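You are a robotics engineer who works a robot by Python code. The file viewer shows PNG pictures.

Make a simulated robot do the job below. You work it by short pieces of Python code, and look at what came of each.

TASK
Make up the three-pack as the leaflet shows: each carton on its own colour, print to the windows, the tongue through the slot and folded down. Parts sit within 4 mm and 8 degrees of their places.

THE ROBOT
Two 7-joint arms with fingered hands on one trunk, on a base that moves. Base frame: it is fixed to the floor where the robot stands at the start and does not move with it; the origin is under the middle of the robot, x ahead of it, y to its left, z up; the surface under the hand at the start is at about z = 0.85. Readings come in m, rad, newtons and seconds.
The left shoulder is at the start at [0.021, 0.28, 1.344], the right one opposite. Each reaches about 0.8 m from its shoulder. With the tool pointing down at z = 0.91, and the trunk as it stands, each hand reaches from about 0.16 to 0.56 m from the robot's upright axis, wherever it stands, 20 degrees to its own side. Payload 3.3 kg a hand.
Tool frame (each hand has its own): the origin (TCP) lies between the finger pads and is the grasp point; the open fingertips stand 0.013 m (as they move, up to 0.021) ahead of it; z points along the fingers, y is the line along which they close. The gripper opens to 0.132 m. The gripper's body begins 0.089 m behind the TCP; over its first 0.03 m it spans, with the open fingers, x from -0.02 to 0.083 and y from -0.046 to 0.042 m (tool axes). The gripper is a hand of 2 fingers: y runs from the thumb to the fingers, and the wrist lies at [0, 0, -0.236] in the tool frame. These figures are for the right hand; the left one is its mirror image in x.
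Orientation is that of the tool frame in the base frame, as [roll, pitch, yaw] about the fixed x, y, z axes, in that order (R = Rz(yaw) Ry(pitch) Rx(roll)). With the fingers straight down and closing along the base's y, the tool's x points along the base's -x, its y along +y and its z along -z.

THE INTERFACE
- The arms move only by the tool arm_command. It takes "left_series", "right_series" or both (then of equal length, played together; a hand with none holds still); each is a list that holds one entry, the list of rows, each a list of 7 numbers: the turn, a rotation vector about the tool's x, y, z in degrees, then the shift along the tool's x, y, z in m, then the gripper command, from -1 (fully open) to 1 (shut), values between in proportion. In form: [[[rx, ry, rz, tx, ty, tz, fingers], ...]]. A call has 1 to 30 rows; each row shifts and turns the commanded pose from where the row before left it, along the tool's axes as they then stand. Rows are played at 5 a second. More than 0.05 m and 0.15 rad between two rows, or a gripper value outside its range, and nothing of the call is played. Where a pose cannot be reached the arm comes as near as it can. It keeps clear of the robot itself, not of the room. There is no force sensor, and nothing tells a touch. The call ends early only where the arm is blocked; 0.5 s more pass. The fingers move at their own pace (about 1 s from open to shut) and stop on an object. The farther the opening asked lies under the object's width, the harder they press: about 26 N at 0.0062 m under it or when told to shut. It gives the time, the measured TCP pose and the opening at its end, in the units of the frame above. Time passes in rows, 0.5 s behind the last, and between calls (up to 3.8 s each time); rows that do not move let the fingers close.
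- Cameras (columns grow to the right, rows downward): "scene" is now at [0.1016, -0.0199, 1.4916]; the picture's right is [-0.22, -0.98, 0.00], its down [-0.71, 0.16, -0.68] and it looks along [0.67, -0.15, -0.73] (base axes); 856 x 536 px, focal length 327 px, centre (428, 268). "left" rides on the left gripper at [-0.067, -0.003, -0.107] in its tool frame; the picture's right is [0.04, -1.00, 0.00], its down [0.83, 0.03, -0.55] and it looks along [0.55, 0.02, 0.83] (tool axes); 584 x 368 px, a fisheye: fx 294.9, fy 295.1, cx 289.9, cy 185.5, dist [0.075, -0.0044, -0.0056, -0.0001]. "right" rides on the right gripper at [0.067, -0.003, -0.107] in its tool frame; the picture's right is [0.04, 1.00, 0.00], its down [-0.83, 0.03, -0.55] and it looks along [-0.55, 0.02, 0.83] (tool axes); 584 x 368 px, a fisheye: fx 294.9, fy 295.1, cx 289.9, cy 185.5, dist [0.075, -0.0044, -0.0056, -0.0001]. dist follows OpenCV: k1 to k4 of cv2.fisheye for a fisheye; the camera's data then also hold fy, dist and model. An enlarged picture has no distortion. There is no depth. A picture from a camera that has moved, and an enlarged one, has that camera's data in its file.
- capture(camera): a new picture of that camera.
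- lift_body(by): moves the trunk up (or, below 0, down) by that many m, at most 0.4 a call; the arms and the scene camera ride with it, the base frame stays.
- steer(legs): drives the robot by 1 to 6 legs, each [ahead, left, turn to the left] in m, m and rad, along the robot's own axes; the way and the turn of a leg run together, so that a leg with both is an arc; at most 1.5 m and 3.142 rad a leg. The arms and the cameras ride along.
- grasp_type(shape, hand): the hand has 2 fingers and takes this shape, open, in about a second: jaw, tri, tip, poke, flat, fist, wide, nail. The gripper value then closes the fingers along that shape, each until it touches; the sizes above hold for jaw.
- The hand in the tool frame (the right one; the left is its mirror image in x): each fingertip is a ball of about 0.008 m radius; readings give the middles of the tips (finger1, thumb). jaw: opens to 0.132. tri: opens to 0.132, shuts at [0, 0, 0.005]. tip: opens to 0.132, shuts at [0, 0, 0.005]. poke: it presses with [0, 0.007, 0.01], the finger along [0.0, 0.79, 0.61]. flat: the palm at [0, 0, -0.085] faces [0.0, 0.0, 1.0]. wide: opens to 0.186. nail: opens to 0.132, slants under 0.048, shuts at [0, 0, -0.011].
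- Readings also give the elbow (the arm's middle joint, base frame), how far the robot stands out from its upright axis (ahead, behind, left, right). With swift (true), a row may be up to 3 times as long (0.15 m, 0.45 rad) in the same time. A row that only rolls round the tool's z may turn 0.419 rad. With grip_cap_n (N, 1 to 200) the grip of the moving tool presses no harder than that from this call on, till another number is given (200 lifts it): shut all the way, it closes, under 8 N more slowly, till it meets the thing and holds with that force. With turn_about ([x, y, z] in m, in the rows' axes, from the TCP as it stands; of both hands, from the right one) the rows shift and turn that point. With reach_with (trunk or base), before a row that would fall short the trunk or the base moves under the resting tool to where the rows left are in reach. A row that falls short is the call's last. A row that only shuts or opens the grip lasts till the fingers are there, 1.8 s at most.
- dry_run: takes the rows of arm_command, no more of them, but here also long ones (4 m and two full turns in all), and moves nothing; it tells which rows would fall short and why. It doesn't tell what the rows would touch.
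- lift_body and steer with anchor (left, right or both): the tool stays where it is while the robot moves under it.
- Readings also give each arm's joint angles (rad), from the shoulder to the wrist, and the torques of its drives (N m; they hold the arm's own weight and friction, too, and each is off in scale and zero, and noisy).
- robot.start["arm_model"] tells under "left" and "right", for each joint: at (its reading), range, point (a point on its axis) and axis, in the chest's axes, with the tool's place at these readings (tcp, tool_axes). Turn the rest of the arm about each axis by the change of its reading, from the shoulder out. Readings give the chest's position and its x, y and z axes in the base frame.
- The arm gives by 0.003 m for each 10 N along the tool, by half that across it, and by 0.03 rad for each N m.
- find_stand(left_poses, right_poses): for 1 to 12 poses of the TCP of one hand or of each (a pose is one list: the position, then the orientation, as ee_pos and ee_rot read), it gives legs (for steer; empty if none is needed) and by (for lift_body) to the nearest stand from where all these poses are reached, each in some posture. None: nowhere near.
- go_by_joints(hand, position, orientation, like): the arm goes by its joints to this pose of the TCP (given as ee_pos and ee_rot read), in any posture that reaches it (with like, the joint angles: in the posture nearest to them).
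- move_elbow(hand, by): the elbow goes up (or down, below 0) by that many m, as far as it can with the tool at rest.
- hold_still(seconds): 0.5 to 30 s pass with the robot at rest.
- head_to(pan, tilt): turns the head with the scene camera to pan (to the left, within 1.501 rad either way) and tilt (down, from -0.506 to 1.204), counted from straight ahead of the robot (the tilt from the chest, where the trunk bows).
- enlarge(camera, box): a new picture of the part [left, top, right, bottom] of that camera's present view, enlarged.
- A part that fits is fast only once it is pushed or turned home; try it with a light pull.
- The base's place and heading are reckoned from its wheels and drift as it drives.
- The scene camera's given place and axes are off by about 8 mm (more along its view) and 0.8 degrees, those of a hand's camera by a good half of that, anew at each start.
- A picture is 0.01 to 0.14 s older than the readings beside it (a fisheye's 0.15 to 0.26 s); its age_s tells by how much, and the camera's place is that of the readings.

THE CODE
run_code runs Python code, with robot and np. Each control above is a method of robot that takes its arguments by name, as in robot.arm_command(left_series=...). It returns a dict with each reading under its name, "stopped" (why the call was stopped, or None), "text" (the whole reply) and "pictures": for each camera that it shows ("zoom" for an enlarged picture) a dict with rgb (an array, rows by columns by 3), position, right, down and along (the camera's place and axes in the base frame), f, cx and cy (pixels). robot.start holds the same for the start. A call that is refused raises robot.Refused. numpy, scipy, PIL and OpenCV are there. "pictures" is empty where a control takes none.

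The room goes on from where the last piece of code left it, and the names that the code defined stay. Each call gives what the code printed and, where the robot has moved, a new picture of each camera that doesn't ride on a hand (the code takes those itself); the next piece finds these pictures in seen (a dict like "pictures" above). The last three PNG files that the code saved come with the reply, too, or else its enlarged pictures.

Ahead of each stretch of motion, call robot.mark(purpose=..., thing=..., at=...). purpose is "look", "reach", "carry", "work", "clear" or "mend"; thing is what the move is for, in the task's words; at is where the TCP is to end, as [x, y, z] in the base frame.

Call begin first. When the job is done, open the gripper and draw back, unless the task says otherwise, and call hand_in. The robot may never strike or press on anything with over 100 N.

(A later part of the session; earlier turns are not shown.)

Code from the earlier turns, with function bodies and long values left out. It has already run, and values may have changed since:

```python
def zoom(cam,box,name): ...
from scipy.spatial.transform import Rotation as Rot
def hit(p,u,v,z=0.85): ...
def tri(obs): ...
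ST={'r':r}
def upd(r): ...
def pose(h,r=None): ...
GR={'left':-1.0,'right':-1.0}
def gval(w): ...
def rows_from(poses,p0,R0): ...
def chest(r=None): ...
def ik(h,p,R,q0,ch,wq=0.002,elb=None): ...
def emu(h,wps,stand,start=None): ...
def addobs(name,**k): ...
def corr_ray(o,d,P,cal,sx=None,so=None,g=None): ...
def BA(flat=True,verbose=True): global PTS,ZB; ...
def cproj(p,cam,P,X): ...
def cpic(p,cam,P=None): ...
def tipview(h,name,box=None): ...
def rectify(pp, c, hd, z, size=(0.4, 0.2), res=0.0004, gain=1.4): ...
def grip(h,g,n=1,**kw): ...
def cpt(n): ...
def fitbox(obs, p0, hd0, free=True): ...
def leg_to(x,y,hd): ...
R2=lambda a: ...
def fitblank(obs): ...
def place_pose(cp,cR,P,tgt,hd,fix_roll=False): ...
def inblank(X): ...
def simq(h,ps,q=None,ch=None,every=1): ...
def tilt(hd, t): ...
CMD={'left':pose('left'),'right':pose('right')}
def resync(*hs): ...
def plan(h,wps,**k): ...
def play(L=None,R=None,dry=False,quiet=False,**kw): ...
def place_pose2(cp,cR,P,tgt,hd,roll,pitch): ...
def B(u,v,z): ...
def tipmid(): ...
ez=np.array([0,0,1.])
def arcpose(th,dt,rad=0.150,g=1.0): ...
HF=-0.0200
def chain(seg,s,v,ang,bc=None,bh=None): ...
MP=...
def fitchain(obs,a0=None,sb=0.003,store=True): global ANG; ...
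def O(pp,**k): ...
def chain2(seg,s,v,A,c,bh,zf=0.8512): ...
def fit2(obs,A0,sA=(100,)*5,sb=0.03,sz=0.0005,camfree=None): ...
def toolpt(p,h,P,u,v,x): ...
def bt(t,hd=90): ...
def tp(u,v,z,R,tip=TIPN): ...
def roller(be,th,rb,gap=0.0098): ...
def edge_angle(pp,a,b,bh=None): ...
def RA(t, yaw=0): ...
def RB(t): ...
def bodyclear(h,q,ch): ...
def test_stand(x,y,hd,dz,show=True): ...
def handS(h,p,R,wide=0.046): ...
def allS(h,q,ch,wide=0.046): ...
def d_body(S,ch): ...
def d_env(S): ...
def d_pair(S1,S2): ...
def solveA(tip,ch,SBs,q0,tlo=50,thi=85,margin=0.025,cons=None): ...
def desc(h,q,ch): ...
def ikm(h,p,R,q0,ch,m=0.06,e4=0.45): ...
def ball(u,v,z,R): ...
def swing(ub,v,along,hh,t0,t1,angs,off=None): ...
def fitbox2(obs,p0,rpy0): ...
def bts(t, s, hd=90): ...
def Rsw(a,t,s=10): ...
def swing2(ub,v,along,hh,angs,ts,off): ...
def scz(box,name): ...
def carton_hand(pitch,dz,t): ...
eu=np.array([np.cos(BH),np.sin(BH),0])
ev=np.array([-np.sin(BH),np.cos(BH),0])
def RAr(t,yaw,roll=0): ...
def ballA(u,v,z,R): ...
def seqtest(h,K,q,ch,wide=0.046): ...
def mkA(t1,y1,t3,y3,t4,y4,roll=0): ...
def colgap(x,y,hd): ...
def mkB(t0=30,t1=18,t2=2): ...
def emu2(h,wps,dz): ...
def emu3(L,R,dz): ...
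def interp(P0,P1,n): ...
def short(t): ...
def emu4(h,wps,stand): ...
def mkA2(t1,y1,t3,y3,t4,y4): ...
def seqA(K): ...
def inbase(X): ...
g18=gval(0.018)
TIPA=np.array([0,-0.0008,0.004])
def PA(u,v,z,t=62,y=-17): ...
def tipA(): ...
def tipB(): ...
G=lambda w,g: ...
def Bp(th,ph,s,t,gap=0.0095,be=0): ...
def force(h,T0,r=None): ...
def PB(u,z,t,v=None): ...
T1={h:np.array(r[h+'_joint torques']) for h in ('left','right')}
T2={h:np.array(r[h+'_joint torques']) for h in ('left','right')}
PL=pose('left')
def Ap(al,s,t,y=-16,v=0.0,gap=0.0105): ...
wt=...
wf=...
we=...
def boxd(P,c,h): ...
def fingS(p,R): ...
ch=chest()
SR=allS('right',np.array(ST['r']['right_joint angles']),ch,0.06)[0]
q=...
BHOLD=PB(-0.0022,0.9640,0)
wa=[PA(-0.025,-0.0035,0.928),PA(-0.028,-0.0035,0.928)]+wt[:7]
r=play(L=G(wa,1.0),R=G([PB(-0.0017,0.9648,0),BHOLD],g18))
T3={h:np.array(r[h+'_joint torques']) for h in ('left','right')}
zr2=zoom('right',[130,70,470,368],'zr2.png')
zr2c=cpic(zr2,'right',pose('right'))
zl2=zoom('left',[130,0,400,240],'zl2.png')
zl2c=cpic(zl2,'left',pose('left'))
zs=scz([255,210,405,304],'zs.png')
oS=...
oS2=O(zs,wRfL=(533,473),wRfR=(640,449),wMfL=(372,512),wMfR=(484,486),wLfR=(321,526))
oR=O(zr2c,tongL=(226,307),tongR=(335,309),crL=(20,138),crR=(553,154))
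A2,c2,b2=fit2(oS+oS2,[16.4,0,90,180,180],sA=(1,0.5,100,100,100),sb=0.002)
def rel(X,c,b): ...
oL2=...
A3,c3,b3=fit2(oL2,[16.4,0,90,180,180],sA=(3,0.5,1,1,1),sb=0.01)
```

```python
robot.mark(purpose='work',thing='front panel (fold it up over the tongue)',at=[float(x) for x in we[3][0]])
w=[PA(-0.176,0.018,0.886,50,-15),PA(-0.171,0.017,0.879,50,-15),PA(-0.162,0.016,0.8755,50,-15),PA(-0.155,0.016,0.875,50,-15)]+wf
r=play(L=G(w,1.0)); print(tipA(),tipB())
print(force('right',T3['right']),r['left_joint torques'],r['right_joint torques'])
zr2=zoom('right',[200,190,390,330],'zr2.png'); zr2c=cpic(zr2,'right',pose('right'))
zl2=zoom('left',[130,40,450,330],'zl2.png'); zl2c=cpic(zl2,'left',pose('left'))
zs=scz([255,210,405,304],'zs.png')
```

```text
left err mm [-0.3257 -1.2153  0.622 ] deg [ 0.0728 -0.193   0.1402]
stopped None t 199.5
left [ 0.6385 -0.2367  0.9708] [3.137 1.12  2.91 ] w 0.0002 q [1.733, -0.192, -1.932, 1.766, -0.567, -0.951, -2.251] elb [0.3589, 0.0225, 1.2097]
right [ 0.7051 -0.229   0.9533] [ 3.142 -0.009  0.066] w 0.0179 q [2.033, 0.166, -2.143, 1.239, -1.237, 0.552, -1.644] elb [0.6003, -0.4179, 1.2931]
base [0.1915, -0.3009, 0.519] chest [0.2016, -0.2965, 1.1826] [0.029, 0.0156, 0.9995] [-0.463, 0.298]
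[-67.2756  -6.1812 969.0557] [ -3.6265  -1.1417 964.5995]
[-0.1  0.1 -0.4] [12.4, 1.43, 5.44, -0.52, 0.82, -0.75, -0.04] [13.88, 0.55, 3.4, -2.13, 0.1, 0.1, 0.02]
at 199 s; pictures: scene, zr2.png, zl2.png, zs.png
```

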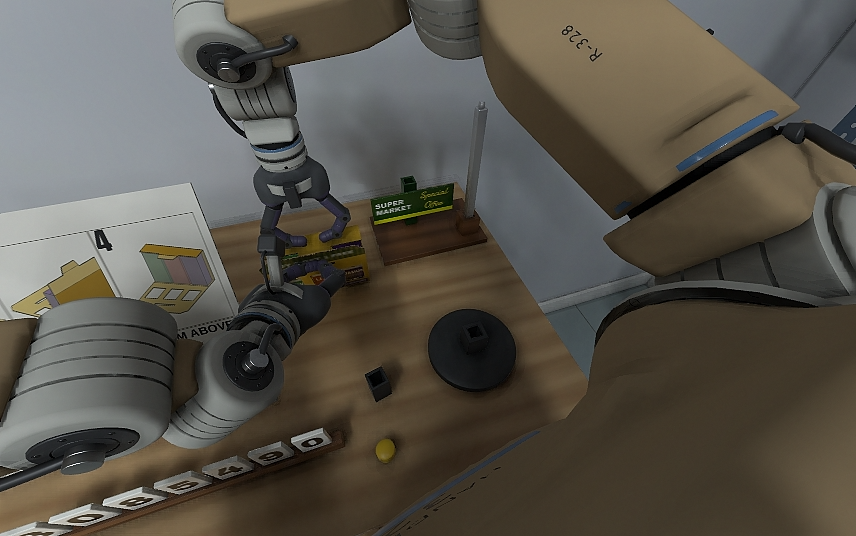

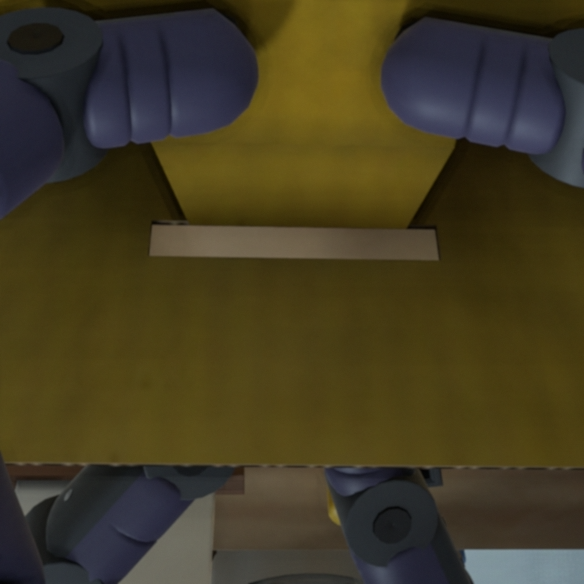

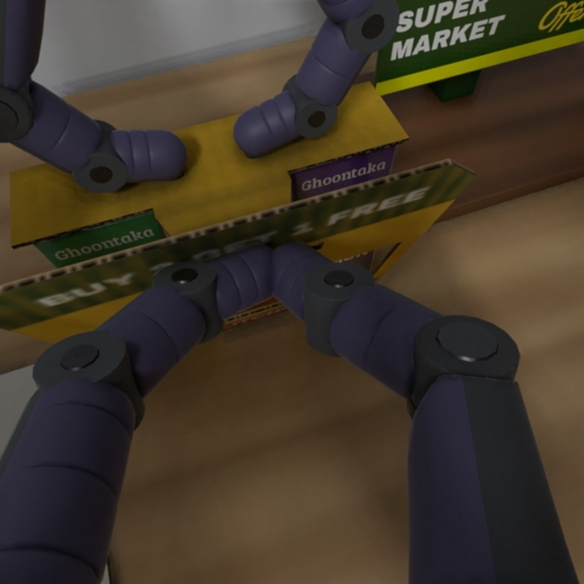

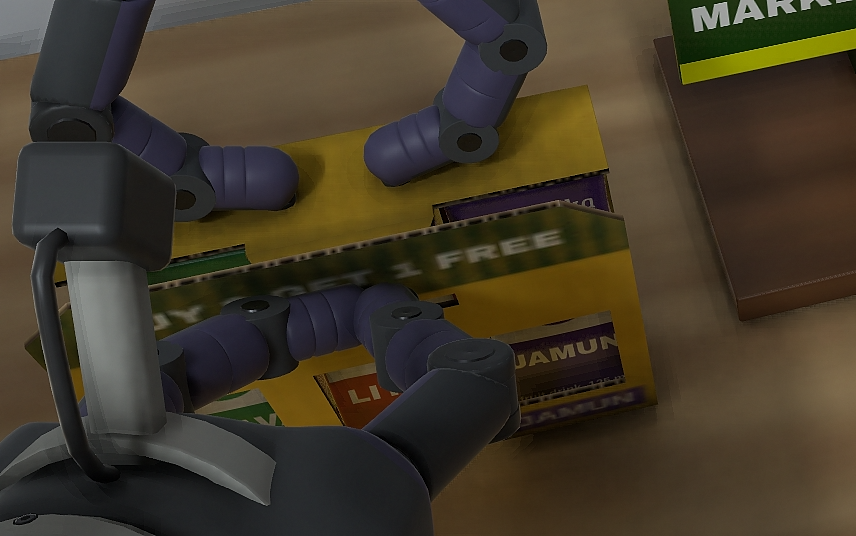

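```python
oS=O(zs,FRs=(628,218),FRf=(559,202),topR=(608,170),crL=(57,189),crR=(587,85),trL=(244,245),trR=(433,205),topL=(55,284))
oR=O(zr2c,sfL=(151,223),sfR=(436,226),snL=(149,256),snR=(440,261),tongL=(187,225),tongR=(408,228))
print('S'); A2,c2,b2=fit2(oS,[73,0,91,179.4,179],sA=(100,0.5,100,100,3),sb=0.001)
print('R'); A3,c3,b3=fit2(oR,[73,0,91,179.4,179],sA=(100,0.5,2,5,3),sb=0.003)
for A__,c__,b__ in ((A2,c2,b2),(A3,c3,b3)):
    tip=chain2('tong',0.0172,0,A__,c__,b__); hf=chain2('front',0,0,A__,c__,b__); print('tip radius',np.linalg.norm(tip-hf))
    X=pose('left')[0]+pose('left')[1]@TIPA; d=X-hf; a=np.radians(A__[0]); print('s',d@(-eu*np.cos(a)+ez*np.sin(a)),'gap',d@(-eu*np.sin(a)-ez*np.cos(a)))
```

```text
S
front,base,back,lid,tongue [ 72.2   0.   91.6 179.3 179. ] +- [0.5 0.5 0.8 1.7 3. ] centre [ 0.7085 -0.2274] 3.96 zf 0.8512 rms 0.33
R
front,base,back,lid,tongue [ 72.6   0.   91.4 177.6 178.7] +- [1.1 0.5 1.  1.8 2.9] centre [ 0.7089 -0.225 ] 4.11 zf 0.8511 rms 0.26
tip radius 0.10670759889260782
s 0.12665657063326674 gap 0.008956956232886152
tip radius 0.10796907273085722
s 0.12675075398776556 gap 0.010394401391455485
at 199 s; pictures: none, as the robot has not moved
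```

```python
BHOLD=PB(-0.0022,0.9636,0)
w=[Ap(al,s,t,-17,-0.004,0.0098) for al,s,t in [(74.5,0.126,64.3),(77,0.1255,64.7),(79.5,0.125,65),(82,0.1245,65.4),(85,0.124,65.7),(87.5,0.1236,66),(89.3,0.1233,66)]]
r=play(L=G(w,1.0),R=G([BHOLD],g18)); print(tipA(),tipB())
print(force('right',T3['right']),force('left',T2['left']),r['left_joint torques'],r['right_joint torques'])
zr2=zoom('right',[180,130,410,330],'zr2.png'); zr2c=cpic(zr2,'right',pose('right'))
zl2=zoom('left',[130,40,450,330],'zl2.png'); zl2c=cpic(zl2,'left',pose('left'))
zs=scz([255,205,405,299],'zs.png')
```

```text
left err mm [-1.1965 -0.301   1.502 ] deg [0.0936 0.032  0.0916]
right err mm [ 0.5339  1.4729 -0.2   ] deg [ 0.1288 -0.5657 -0.1025]
stopped None t 201.5
left [ 0.673  -0.2324  0.9773] [3.138 1.151 2.91 ] w 0.0002 q [1.754, -0.211, -2.002, 1.637, -0.403, -0.862, -2.344] elb [0.3598, 0.0184, 1.2155]
right [ 0.707  -0.2281  0.9521] [-3.14  -0.01   0.065] w 0.0181 q [2.032, 0.162, -2.147, 1.23, -1.236, 0.553, -1.648] elb [0.6007, -0.4188, 1.2898]
base [0.1915, -0.3009, 0.519] chest [0.2015, -0.2965, 1.1826] [0.0289, 0.0155, 0.9995] [-0.463, 0.298]
[-32.5174  -4.2126 975.6685] [ -1.682   -0.3838 963.3994]
[ 0.3  1.  -1.2] [-0.5 -0.4 -1.1] [13.17, 1.47, 5.63, -1.7, 0.81, -0.7, 0.07] [14.12, 1.05, 3.41, -1.71, 0.09, 0.04, 0.02]
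at 201 s; pictures: scene, zr2.png, zl2.png, zs.png
```

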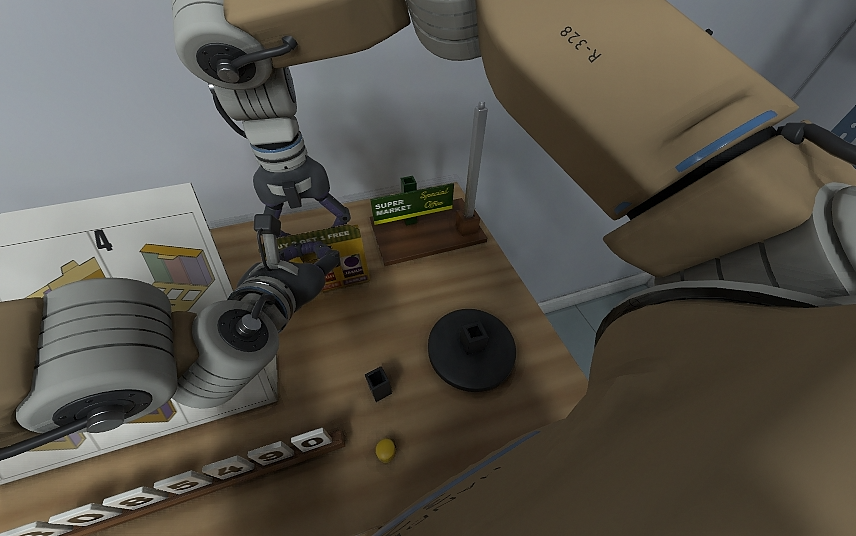

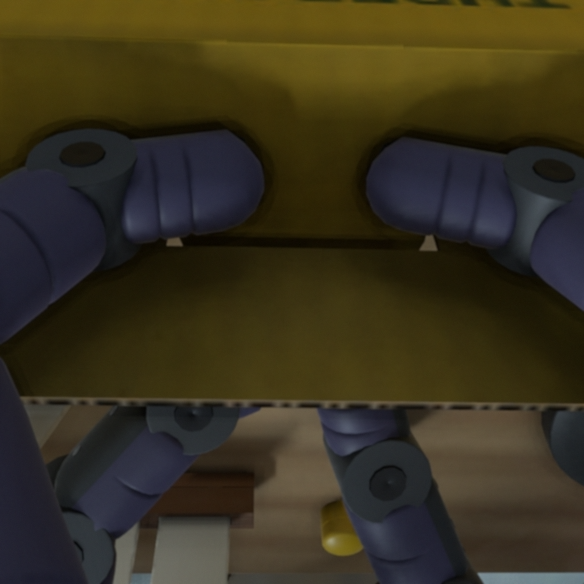

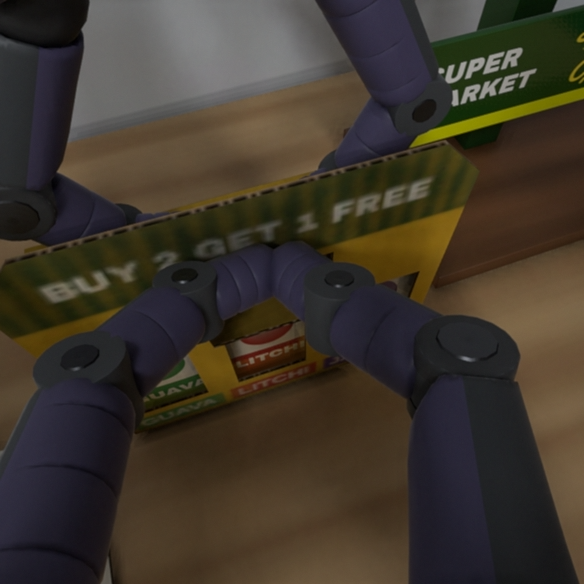

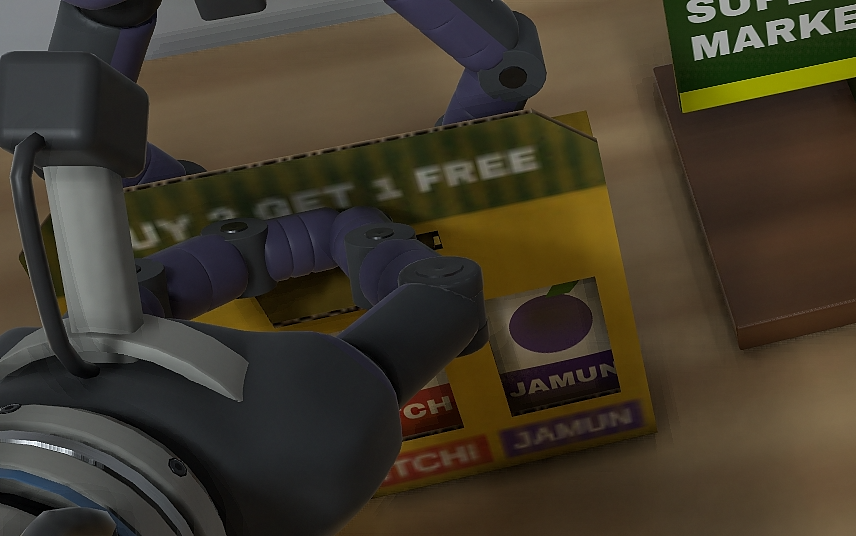

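```python
oS=O(zs,FRs=(597,140),FRf=(529,110),hfR=(656,431),wRnR=(595,277),wRnL=(487,299),wRfR=(619,392),wRfL=(511,416),wMfR=(464,428),crR=(585,111),tongL=(273,325))
print('S'); A2,c2,b2=fit2(oS,[89,0,91,180,180],sA=(100,0.5,100,3,3),sb=0.002); print(inblank([*c2,0])[:2])
for n in ('tongL','tcL','trL','crL','snL','sfL'): print(n,(inblank(chain2(*MP[n],A2,c2,b2))+[0,0,851.5]).round(1))
print('R: lid crease',[inblank(hit(zr2c,*uv,0.955)).round(1) for uv in [(10,38),(575,52)]])
print('R: front top edge',[inblank(hit(zr2c,*uv,0.9955)).round(1) for uv in [(30,401),(575,408)]])
print('R: slot top',[inblank(hit(zr2c,*uv,0.9596)).round(1) for uv in [(165,246),(438,251)]])
PL=pose('left')
for t in ST['r']['left_fingertips']: print(t,(inblank(PL[0]+PL[1]@np.array(t))+[0,0,851.5]).round(1))
TL=np.array(ST['r']['left_fingertips'][0]); TR=np.array(ST['r']['left_fingertips'][1])
for roll in (0,30,45,55):
  for t_ in (66,60):
    R=RAr(t_,-17,roll); f_=lambda c:(np.array([(R@(np.array(c)-TL))@eu,(R@(np.array(c)-TL))@ev,(R@(np.array(c)-TL))[2]])*1000).round(1)
    p=B(-0.026,0.002,0.965)-R@TL; q,e=ik('left',p,R,np.array(ST['r']['left_joint angles']),chest()); S=allS('left',q,chest(),0.044)[0]
    print(roll,t_,'Rball',f_(TR),'Lkn',f_([0,0.0215,-0.010]),'Rkn',f_([0,-0.0155,-0.014]),'Rprox',f_([0,-0.037,-0.04]),q.round(2),round(e,4),d_env(S).min().round(3))
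```

```text
S
front,base,back,lid,tongue [ 88.8  -0.   90.3 180.8 180.3] +- [0.6 0.5 0.9 2.2 2.9] centre [ 0.7077 -0.2274] 3.99 zf 0.8511 rms 0.66
[-0.7936  0.2715]
tongL [-41.1  19.6 953.9]
tcL [-23.9  24.7 954. ]
trL [-19.1  25.7 954.1]
crL [ 18.9  74.6 954.6]
snL [-23.2  27.  959.7]
sfL [-23.1  27.2 952.7]
R: lid crease [array([ 18.3,  54.7, 103.5]), array([ 19.3, -40.8, 103.5])]
R: front top edge [array([-22.9,  46.2, 144. ]), array([-22.5, -37.2, 144. ])]
R: slot top [array([-21.9,  30.5, 108.1]), array([-21.5, -23.3, 108.1])]
[-0.0001, 0.004, 0.0049] [-30.3   0.1 975.4]
[0.0005, -0.0057, 0.0036] [-34.5  -8.7 975.3]
0 66 Rball [-4.2 -8.9 -0. ] Lkn [-7.9 20.7  6. ] Rkn [-22.3 -13.6   7.6] Rprox [-51.3 -27.2  18.2] [ 1.74 -0.22 -2.05  1.58 -0.33 -0.83 -2.38] 0.0 0.017
0 60 Rball [-4.2 -8.9  0.1] Lkn [-7.3 20.5  7.4] Rkn [-21.4 -13.8   9.4] Rprox [-49.2 -27.8  22.4] [ 1.75 -0.23 -1.95  1.54 -0.52 -0.7  -2.32] 0.0 0.019
30 66 Rball [-5.6 -6.8 -4.4] Lkn [-5.2 17.5 14. ] Rkn [-25.3  -9.9  -1.3] Rprox [-57.6 -19.5  -0.5] [ 1.89 -0.33 -2.22  1.59 -0.3  -0.79 -2.64] 0.0 0.021
30 60 Rball [-6.  -6.6 -4. ] Lkn [-3.8 17.  15. ] Rkn [-25.3  -9.9   0.9] Rprox [-57.4 -19.5   4.6] [ 1.9  -0.31 -2.12  1.55 -0.45 -0.64 -2.63] 0.0 0.022
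45 66 Rball [-5.8 -4.9 -6.1] Lkn [-4.6 14.4 17.3] Rkn [-25.9  -6.4  -5. ] Rprox [-59.  -12.2  -8.3] [ 1.95 -0.38 -2.28  1.59 -0.28 -0.77 -2.81] 0.0 0.023
45 60 Rball [-6.4 -4.8 -5.7] Lkn [-2.8 13.9 18.1] Rkn [-26.3  -6.3  -2.6] Rprox [-59.5 -12.   -2.7] [ 1.97 -0.36 -2.2   1.55 -0.4  -0.62 -2.8 ] 0.0 0.025
55 66 Rball [-5.8 -3.5 -7. ] Lkn [-4.5 12.  19.1] Rkn [-26.   -3.7  -7. ] Rprox [-59.2  -6.4 -12.5] [ 1.95 -0.38 -2.29  1.59 -0.28 -0.77 -2.98] 0.0 0.02
55 60 Rball [-6.5 -3.3 -6.5] Lkn [-2.6 11.4 19.8] Rkn [-26.6  -3.5  -4.4] Rprox [-60.1  -6.1  -6.7] [ 1.99 -0.38 -2.24  1.56 -0.38 -0.61 -2.93] 0.0 0.022
at 201 s; pictures: none, as the robot has not moved
```

```python
def PJ(u,v,z,hd): R=bt(0,hd); return (ball(u,v,z,R),R)
print(np.degrees(Rot.from_matrix(bt(0,270).T@RB(0)).as_rotvec()))
wl=[PB(-0.001,0.9665,0),PB(0.001,0.975,0),PB(0.003,0.995,0),PB(0.004,1.018,0,-0.004),PB(0.004,1.032,0,-0.010)]
g68=gval(0.068)
p0=wl[-1][0]; p1,R1=PJ(0.001,-0.061,1.012,180)
wturn=[(p0+(p1-p0)*min(1,s*1.35)+0.004*np.sin(np.pi*s)*ez,bt(0,270-90*s)) for s in np.linspace(0,1,12)[1:]]
wdn=[PJ(0.001,-0.061,z,180) for z in (1.0,0.982,0.964,0.951,0.946)]
q=np.array(ST['r']['right_joint angles']); ch=chest(); qL=np.array(ST['r']['left_joint angles']); SL=allS('left',qL,ch,0.044)[0]; FL=fingS(*pose('left'))
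def openS(p,R,w):
    h=w/2+0.008; k=0.037+w*0.28
    return np.array([[*(p+R@np.array([0,s_*y,z])),r_] for s_ in (-1,1) for y,z,r_ in [(h,0.005,0.009),((h+k)/2+0.004,-0.012,0.013),(k,-0.04,0.016),((k+0.03)/2,-0.07,0.013)]])
for i,(p,R) in enumerate(wl+wturn+wdn):
    q,e=ik('right',p,R,q,ch); S=allS('right',q,ch,0.055)[0]; F=openS(p,R,0.018 if i<5 else (0.132 if i<7 else 0.068))
    print(inblank(p).round(0),q.round(2),round(e,4),d_env(S).min().round(3),'arm',d_pair(np.vstack([S[:14],S[19:]]),np.vstack([SL[:14],SL[19:]])).min().round(3),'fing',d_pair(F,np.vstack([FL,SL[19:]])).min().round(3))
print(robot.dry_run(right_series=[rows_from(G(wl+wturn+wdn,g68),*CMD['right'])])['text'])
```

```text
[0. 0. 0.]
[ -1.  -2. 104.] [ 2.02  0.14 -2.18  1.16 -1.23  0.6  -1.69] 0.0 0.061 arm 0.039 fing 0.017
[  1.  -2. 112.] [ 2.04  0.13 -2.19  1.14 -1.25  0.62 -1.71] 0.0 0.064 arm 0.041 fing 0.018
[  3.  -2. 132.] [ 2.08  0.11 -2.21  1.11 -1.27  0.68 -1.74] 0.0 0.066 arm 0.046 fing 0.018
[  4.  -4. 155.] [ 2.13  0.09 -2.23  1.07 -1.3   0.74 -1.78] 0.0 0.064 arm 0.056 fing 0.027
[  4. -10. 169.] [ 2.16  0.1  -2.24  1.08 -1.32  0.77 -1.81] 0.0 0.068 arm 0.065 fing 0.035
[  4. -16. 170.] [ 2.15  0.13 -2.2   1.1  -1.36  0.73 -1.68] 0.0 0.075 arm 0.066 fing 0.052
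[  3. -23. 170.] [ 2.15  0.16 -2.16  1.12 -1.39  0.7  -1.55] 0.0 0.083 arm 0.067 fing 0.057
[  3. -29. 171.] [ 2.14  0.19 -2.13  1.14 -1.42  0.67 -1.41] 0.0 0.09 arm 0.069 fing 0.048
[  2. -35. 171.] [ 2.14  0.22 -2.09  1.16 -1.44  0.63 -1.27] 0.0 0.098 arm 0.071 fing 0.048
[  2. -41. 171.] [ 2.14  0.24 -2.08  1.19 -1.45  0.62 -1.13] 0.0 0.101 arm 0.073 fing 0.048
[  2. -48. 170.] [ 2.15  0.27 -2.07  1.22 -1.45  0.6  -0.97] 0.0 0.104 arm 0.076 fing 0.048
[  1. -54. 169.] [ 2.15  0.3  -2.07  1.26 -1.45  0.59 -0.82] 0.0 0.108 arm 0.079 fing 0.048
[  1. -60. 168.] [ 2.15  0.32 -2.06  1.29 -1.45  0.58 -0.67] 0.0 0.113 arm 0.079 fing 0.047
[  1. -61. 167.] [ 2.15  0.33 -2.06  1.29 -1.45  0.57 -0.53] 0.0 0.114 arm 0.077 fing 0.042
[  1. -61. 166.] [ 2.15  0.33 -2.05  1.29 -1.45  0.57 -0.39] 0.0 0.114 arm 0.074 fing 0.036
[  1. -61. 165.] [ 2.14  0.33 -2.05  1.3  -1.45  0.57 -0.24] 0.0 0.115 arm 0.072 fing 0.03
[  1. -61. 153.] [ 2.12  0.34 -2.05  1.32 -1.42  0.54 -0.22] 0.0 0.113 arm 0.069 fing 0.025
[  1. -61. 135.] [ 2.08  0.36 -2.04  1.35 -1.39  0.5  -0.19] 0.0 0.112 arm 0.067 fing 0.02
[  1. -61. 117.] [ 2.04  0.37 -2.04  1.37 -1.36  0.46 -0.17] 0.0 0.114 arm 0.068 fing 0.017
[  1. -61. 104.] [ 2.02  0.37 -2.04  1.38 -1.34  0.44 -0.16] 0.0 0.115 arm 0.071 fing 0.015
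[  1. -61.  99.] [ 2.01  0.38 -2.04  1.38 -1.33  0.43 -0.15] 0.0 0.115 arm 0.071 fing 0.014
every row is in reach
right fingertips at the last pose, as now bent (base frame): [[0.697, -0.288, 0.962], [0.731, -0.286, 0.962]]
at 201 s; pictures: scene
```

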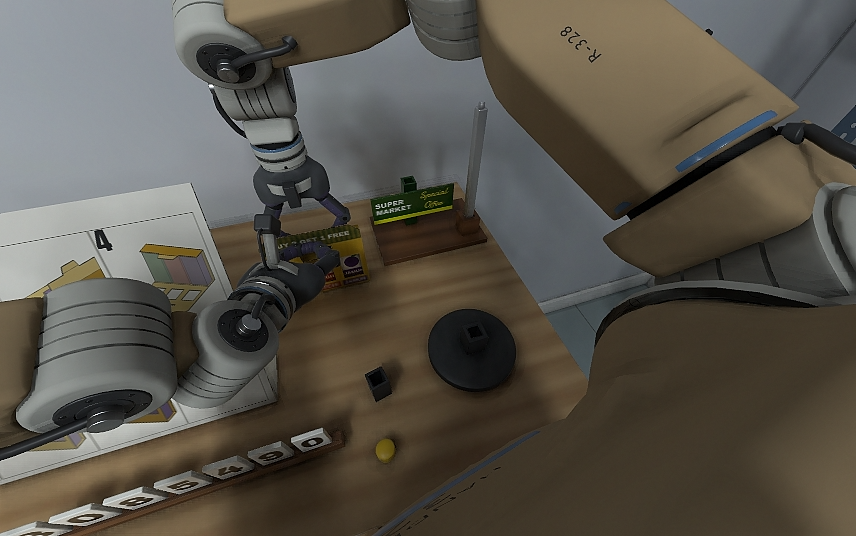

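```python
robot.mark(purpose='reach',thing='three-pack (pinch it shut for folding the tongue)',at=[float(x) for x in wdn[-1][0]])
r=play(R=G([PB(-0.002,0.965,0),PB(-0.002,0.967,0),PB(-0.001,0.971,0),PB(0.001,0.978,0)],g18)); print(tipA(),tipB())
print(force('left',T2['left']))
zr2=zoom('right',[130,70,470,368],'zr2.png'); zr2c=cpic(zr2,'right',pose('right'))
zl2=zoom('left',[130,40,450,330],'zl2.png'); zl2c=cpic(zl2,'left',pose('left'))
zs=scz([255,205,405,299],'zs.png')
```

```text
right err mm [-0.759   0.7593 -1.1   ] deg [ 0.0719 -0.5694 -0.0455]
stopped None t 202.8
left [ 0.6732 -0.2325  0.9775] [3.138 1.153 2.91 ] w 0.0002 q [1.754, -0.211, -2.0, 1.639, -0.405, -0.862, -2.342] elb [0.3602, 0.02, 1.2152]
right [ 0.7089 -0.2286  0.9656] [-3.141 -0.01   0.066] w 0.019 q [2.059, 0.152, -2.155, 1.206, -1.257, 0.59, -1.67] elb [0.5954, -0.4166, 1.2974]
base [0.1915, -0.3009, 0.519] chest [0.2018, -0.2964, 1.1826] [0.0292, 0.0157, 0.9995] [-0.463, 0.298]
[-32.3214  -4.3266 975.8759] [  0.1804  -0.9984 976.8994]
[-1.8  1.4  1. ]
at 203 s; pictures: scene, zr2.png, zl2.png, zs.png
```

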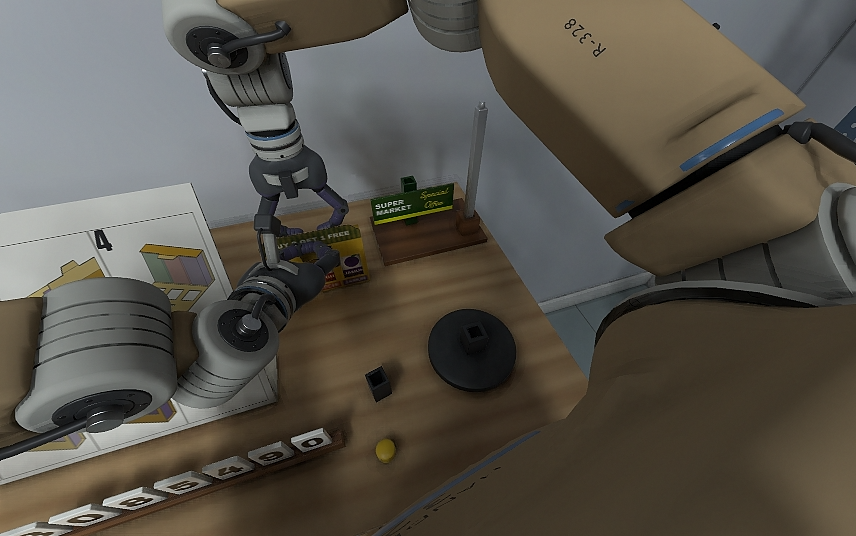

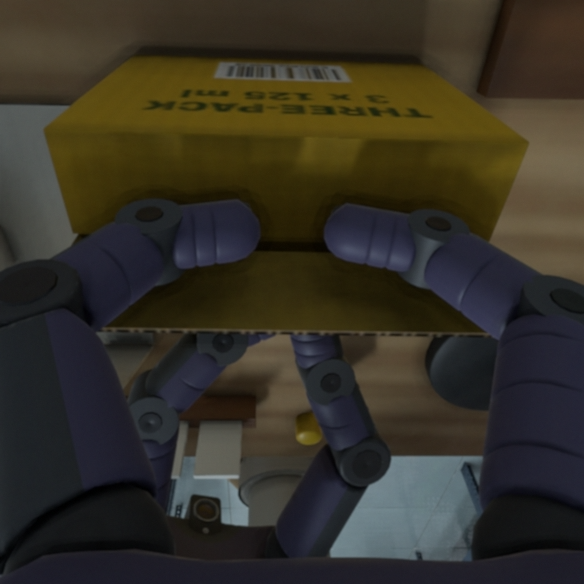

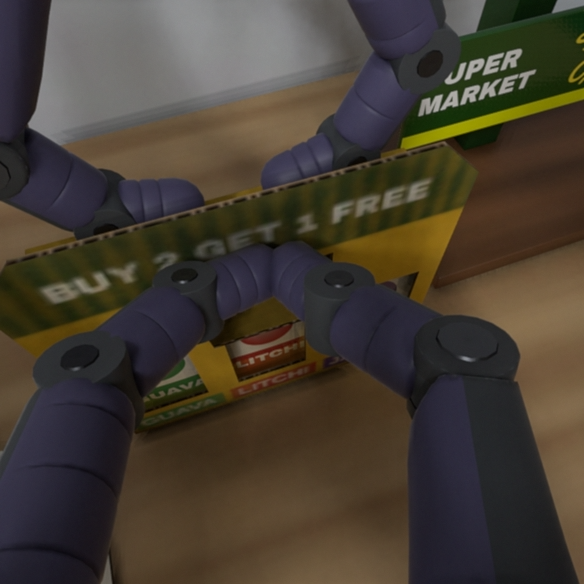

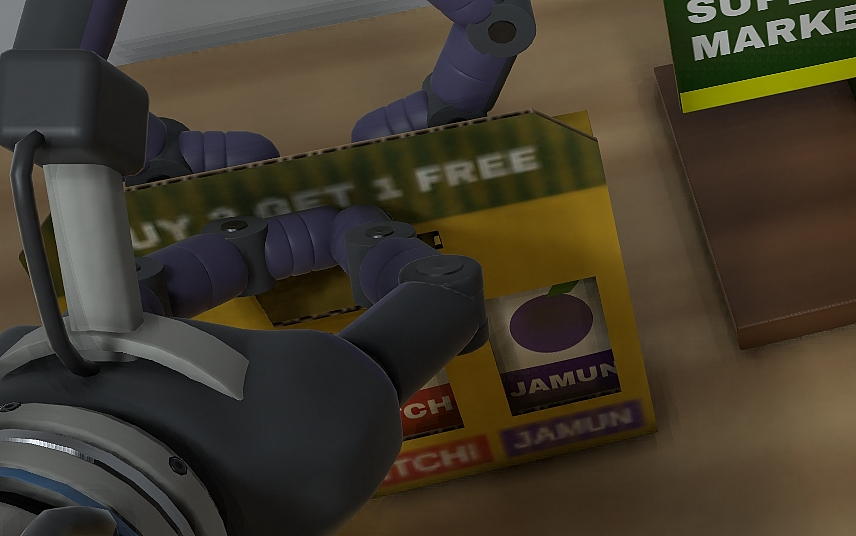

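```python
r=play(R=G(wl[2:],gval(0.04)))
r=upd(robot.grasp_type(shape='jaw',hand='right')); GR['right']=-1
w=wturn+wdn[:2]
gs=[gval(0.09),gval(0.075)]+[g68]*(len(w)-2)
r=play(R=[(p,R,g) for (p,R),g in zip(w,gs)]); print(tipA(),inblank(tipmid()))
zr2=zoom('right',[150,60,450,360],'zr2.png'); zr2c=cpic(zr2,'right',pose('right'))
zs=scz([255,180,425,299],'zs.png')
```

```text
right err mm [ 1.8004  0.4408 -0.2   ] deg [-0.0039 -0.4596 -0.1604]
stopped None t 204.5
left [ 0.6732 -0.2326  0.9775] [3.138 1.153 2.91 ] w 0.0002 q [1.761, -0.208, -1.99, 1.642, -0.419, -0.86, -2.337] elb [0.3636, 0.0226, 1.2142]
right [ 0.715  -0.2369  1.0205] [ 3.141 -0.008  0.064] w 0.0394 q [2.199, 0.112, -2.248, 1.145, -1.286, 0.768, -1.747] elb [0.5755, -0.4126, 1.3292]
base [0.1915, -0.3009, 0.519] chest [0.2037, -0.2944, 1.1787] [0.03, 0.0161, 0.9994] [-0.463, 0.298]
right err mm [-1.2111  1.9473 -0.8   ] deg [ 0.0098 -0.1482 -0.1146]
stopped None t 208.5
left [ 0.6732 -0.2327  0.9775] [3.139 1.15  2.908] w 0.0002 q [1.758, -0.209, -1.997, 1.641, -0.408, -0.862, -2.34] elb [0.3599, 0.0189, 1.2123]
right [ 0.7121 -0.2865  0.9857] [-3.139  0.    -1.506] w 0.0686 q [2.168, 0.34, -2.171, 1.438, -1.258, 0.571, -0.089] elb [0.607, -0.4752, 1.32]
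base [0.1915, -0.3009, 0.519] chest [0.2027, -0.2956, 1.1815] [0.0297, 0.0154, 0.9994] [-0.463, 0.298]
[-32.345   -4.5349 975.8652] [ -0.0652 -59.0768 129.0088]
at 209 s; pictures: scene, zr2.png, zs.png
```

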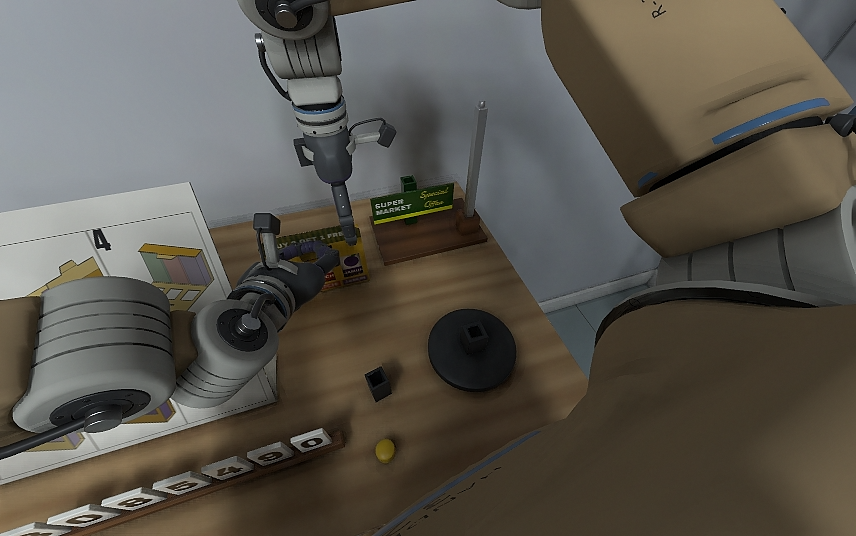

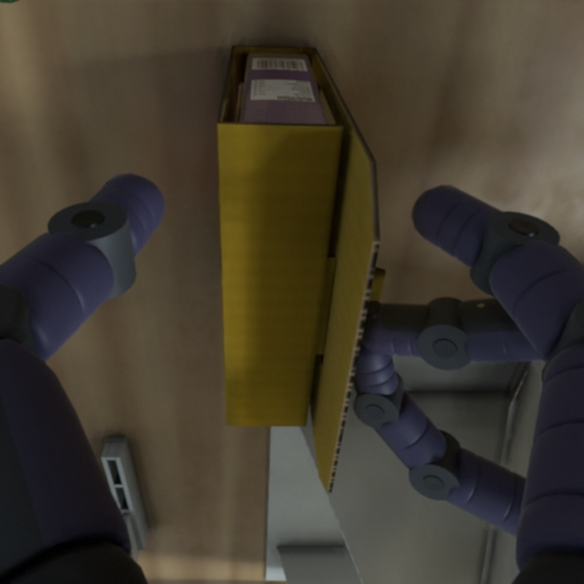

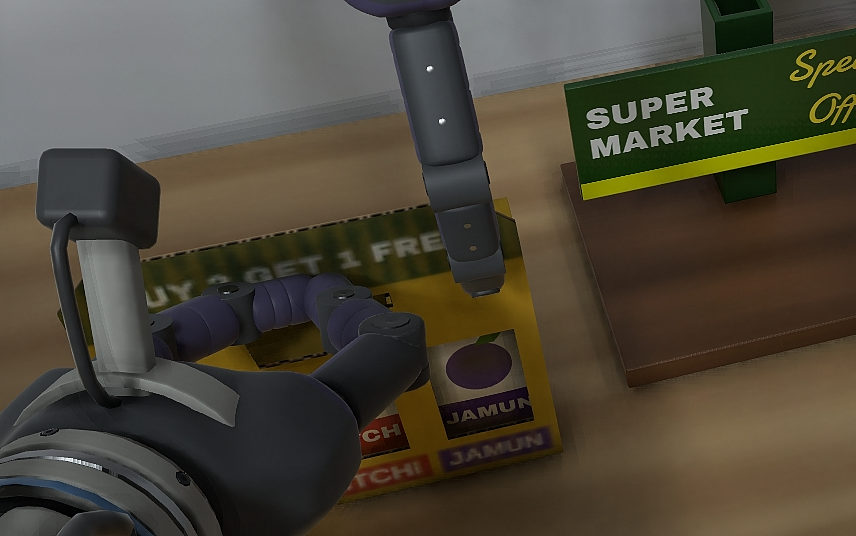

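```python
for n,(u,v,z) in dict(crR=(218,123,0.9553),topR=(341,126,0.9553),crL=(226,424,0.9553),topL=(306,427,0.9553),FRf=(377,241,0.9952),FLf=(330,491,0.9952),hbR=(233,45,0.8505),hfR=(316,48,0.8505),tongR=(385,269,0.955)).items(): print(n,inblank(hit(zr2c,u,v,z)).round(1))
w=[PJ(0.001,-0.0615,z,180) for z in (0.968,0.956,0.949,0.947)]
r=play(R=G(w,gval(0.058))); print(inblank(tipmid()))
robot.mark(purpose='work',thing='three-pack (hold it shut)',at=[float(x) for x in w[-1][0]])
r=grip('right',1.0,grip_cap_n=10); print(tipA(),inblank(tipmid()))
zr2=zoom('right',[150,60,450,360],'zr2.png'); zr2c=cpic(zr2,'right',pose('right'))
zl2=zoom('left',[130,40,450,330],'zl2.png'); zl2c=cpic(zl2,'left',pose('left'))
zs=scz([255,205,405,299],'zs.png')
```

```text
crR [ 24.4 -72.9 103.8]
topR [-12.7 -73.3 103.8]
crL [ 23.5  74.6 103.8]
topL [-14.5  75.9 103.8]
FRf [-18.2 -58.6 143.7]
FLf [-19.4  58.3 143.7]
hbR [ 25.5 -72.8  -1. ]
hfR [-14.6 -72.9  -1. ]
tongR [-35.7 -19.3 103.5]
right err mm [0.0556 0.7462 0.4   ] deg [ 0.0098 -0.1482 -0.0573]
stopped None t 210.5
left [ 0.6733 -0.2326  0.9775] [3.139 1.152 2.908] w 0.0002 q [1.758, -0.209, -1.997, 1.641, -0.408, -0.862, -2.34] elb [0.3599, 0.0189, 1.2123]
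right [ 0.7134 -0.2882  0.9519] [-3.139  0.    -1.505] w 0.0572 q [2.094, 0.361, -2.169, 1.466, -1.211, 0.492, -0.061] elb [0.6174, -0.4731, 1.3018]
base [0.1915, -0.3009, 0.519] chest [0.2027, -0.2956, 1.1815] [0.0296, 0.0154, 0.9994] [-0.463, 0.298]
[  0.5188 -60.8089  95.1072]
stopped None t 212.0
left [ 0.6734 -0.2326  0.9775] [3.138 1.151 2.911] w 0.0002 q [1.758, -0.209, -1.997, 1.641, -0.408, -0.862, -2.34] elb [0.3599, 0.0189, 1.2123]
right [ 0.7133 -0.288   0.9517] [-3.139  0.    -1.506] w 0.0373 q [2.094, 0.361, -2.169, 1.466, -1.211, 0.49, -0.059] elb [0.6174, -0.4731, 1.3018]
base [0.1915, -0.3009, 0.519] chest [0.2029, -0.2956, 1.1814] [0.0299, 0.0154, 0.9994] [-0.463, 0.298]
[[0.0008, 0.0254, 0.005], [0.0003, -0.0262, 0.0035]]
[-32.1298  -4.4355 975.8685] [  1.1287 -61.1038  95.909 ]
at 212 s; pictures: scene, zr2.png, zl2.png, zs.png
```

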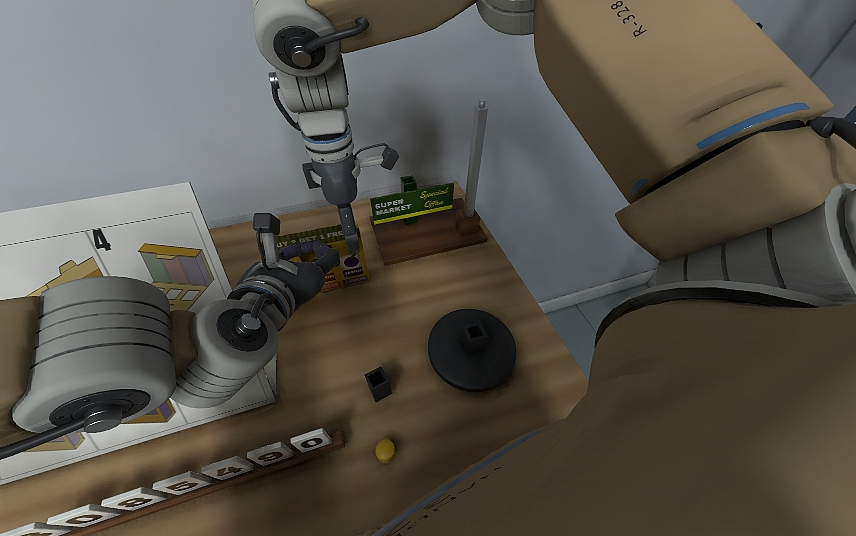

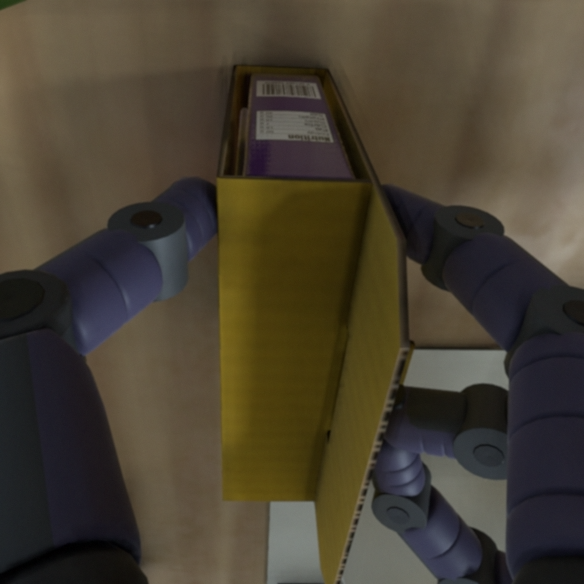

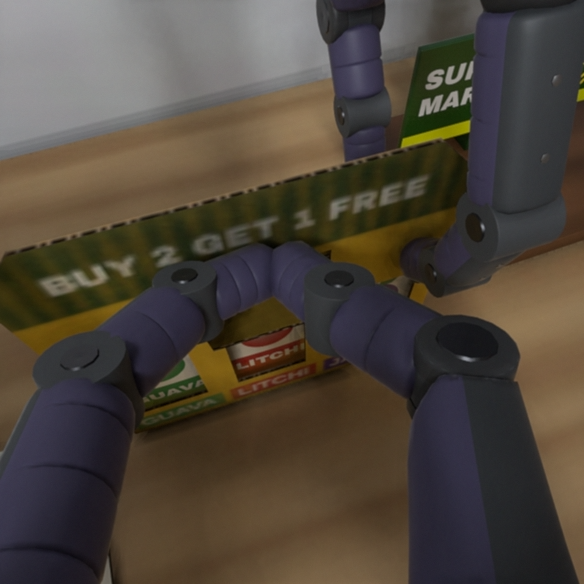

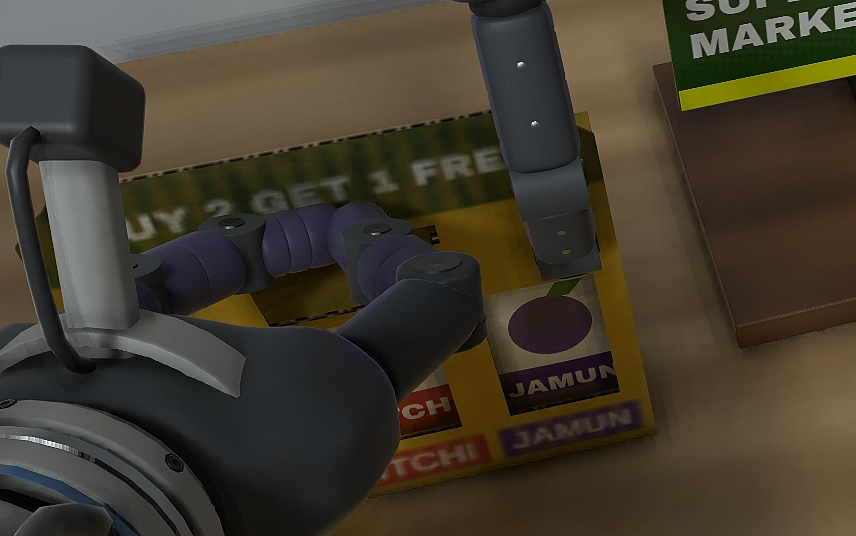

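```python
oS=O(zs,FRs=(596,139),hfR=(655,432),wRnL=(486,297),wRfR=(619,392),wRfL=(510,415),wMfR=(463,427),tongL=(268,325))
A2,c2,b2=fit2(oS,[89,0,91,180,180],sA=(100,0.5,100,1,1),sb=0.002); print(inblank([*c2,0])[:2])
for n in ('tongL','tcL','trL','crL','snL','sfL'): print(n,(inblank(chain2(*MP[n],A2,c2,b2))+[0,0,851.5]).round(1))
UC=-0.0250; ZC=0.9545
def At(X,y): return PA(UC-X/1000-0.002,-0.0035,ZC+y/1000,66,-17)
w1=[At(9,20),At(12.5,16),At(13.5,11),At(13.5,6.5),At(13.5,2),At(13,-2),At(12.3,-4)]
w2=[At(10.5,-6),At(8.5,-7),At(7,-7)]
t=robot.dry_run(left_series=[rows_from(G(w1+w2,1.0),*CMD['left'])])['text']; print(short(t))
if 'every row' in t:
    robot.mark(purpose='work',thing='tongue (fold it down)',at=[float(x) for x in w2[-1][0]])
    r=play(L=G(w1,1.0)); print(tipA(),inblank(tipmid()),(inblank(CMD['left'][0]+CMD['left'][1]@TIPA)+[0,0,851.5]).round(1))
    print(force('left',T2['left']),r['left_joint torques'])
    zr2=zoom('right',[230,150,430,350],'zr2.png'); zr2c=cpic(zr2,'right',pose('right'))
    zl2=zoom('left',[160,70,420,290],'zl2.png'); zl2c=cpic(zl2,'left',pose('left'))
    zs=scz([255,205,405,299],'zs.png')
```

```text
front,base,back,lid,tongue [ 88.9   0.   91.  179.9 180. ] +- [0.8 0.5 1.  1.  1. ] centre [ 0.7077 -0.2277] 3.73 zf 0.8511 rms 0.72
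[-0.8238 -0.0135]
tongL [-42.3  19.5 954.7]
tcL [-25.1  24.5 954.7]
trL [-20.3  25.5 954.7]
crL [ 18.   74.3 954.7]
snL [-22.8  26.8 959.7]
sfL [-22.7  27.  952.7]
every row is in reach
left err mm [-2.1866 -1.4663  1.3731] deg [0.0482 0.0427 0.0442]
stopped None t 213.9
left [ 0.664  -0.2336  0.9535] [3.14  1.151 2.911] w 0.0002 q [1.724, -0.225, -2.07, 1.649, -0.33, -0.906, -2.36] elb [0.3628, 0.017, 1.2038]
right [ 0.7133 -0.2879  0.952 ] [-3.139  0.    -1.506] w 0.036 q [2.093, 0.36, -2.169, 1.463, -1.211, 0.492, -0.063] elb [0.6174, -0.4731, 1.3018]
base [0.1915, -0.3009, 0.519] chest [0.2025, -0.2957, 1.1815] [0.0295, 0.0154, 0.9994] [-0.463, 0.298]
[-41.5793  -4.8131 951.8692] [  1.1354 -61.004   96.209 ] [-39.3  -3.5 950.5]
[-4.3  3.3  4. ] [11.21, -0.01, 5.11, -1.46, 0.6, -0.37, 0.0]
at 214 s; pictures: scene, zr2.png, zl2.png, zs.png
```

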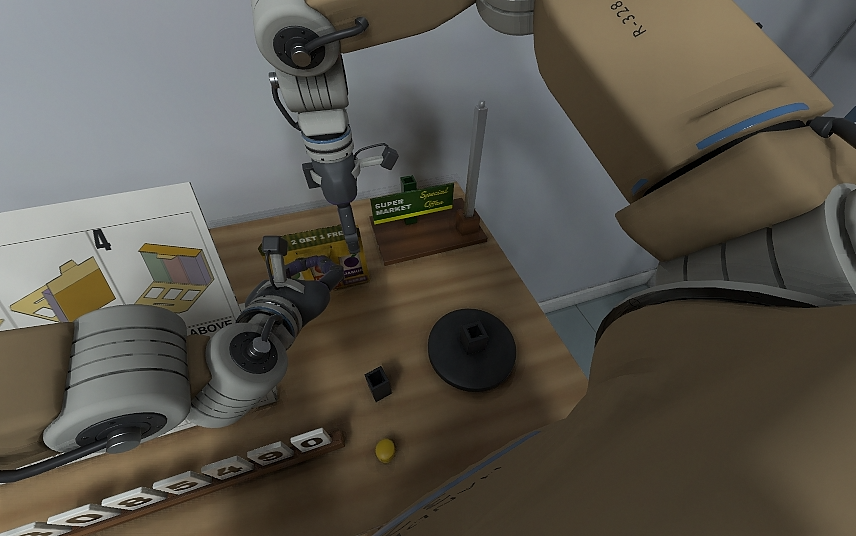

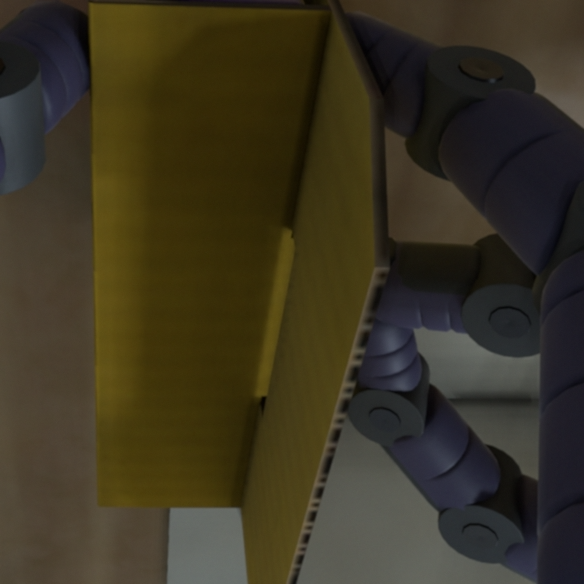

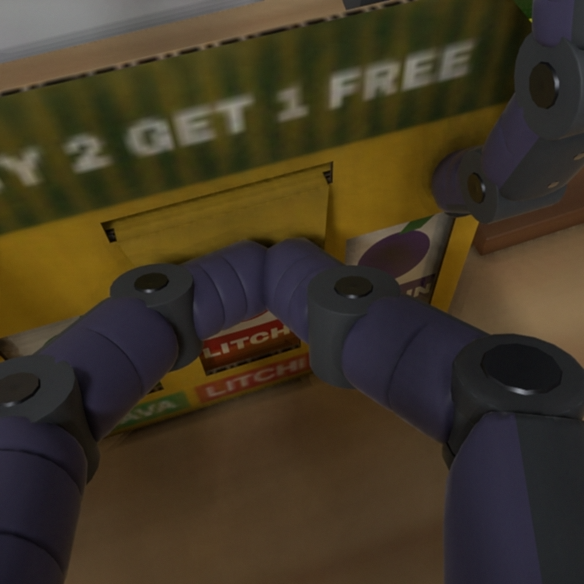

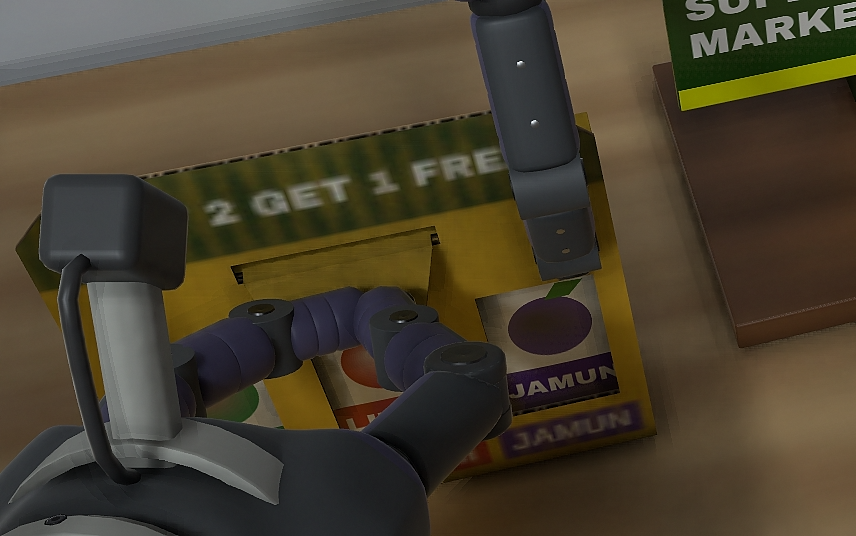

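```python
w2=[At(11,-6.5),At(9,-8.5),At(7,-9.5),At(5.3,-9.5)]
r=play(L=G(w2,1.0)); print(tipA(),inblank(tipmid()),(inblank(CMD['left'][0]+CMD['left'][1]@TIPA)+[0,0,851.5]).round(1))
print(force('left',T2['left']),r['left_joint torques'],r['right_fingertips'])
zr2=zoom('right',[200,80,430,350],'zr2.png'); zr2c=cpic(zr2,'right',pose('right'))
zl2=zoom('left',[160,70,420,290],'zl2.png'); zl2c=cpic(zl2,'left',pose('left'))
zs=scz([255,205,405,299],'zs.png')
```

```text
left err mm [-2.171  -0.4335  0.1731] deg [0.0482 0.0427 0.0442]
stopped None t 215.1
left [ 0.671  -0.2321  0.9468] [3.14  1.151 2.911] w 0.0002 q [1.716, -0.239, -2.098, 1.609, -0.293, -0.883, -2.374] elb [0.358, 0.0125, 1.2013]
right [ 0.7136 -0.2879  0.952 ] [-3.139  0.    -1.506] w 0.0355 q [2.093, 0.36, -2.169, 1.461, -1.211, 0.494, -0.063] elb [0.6174, -0.4731, 1.3018]
base [0.1915, -0.3009, 0.519] chest [0.2025, -0.2956, 1.1815] [0.0295, 0.0154, 0.9994] [-0.463, 0.298]
[-34.4948  -3.7837 945.1692] [  1.187  -61.1235  95.2584] [-32.3  -3.5 945. ]
[-3.8  1.4  2.3] [12.33, 0.89, 4.82, -1.94, 0.73, -0.63, -0.01] [[0.0008, 0.0254, 0.005], [0.0005, -0.0257, 0.0054]]
at 215 s; pictures: scene, zr2.png, zl2.png, zs.png
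```

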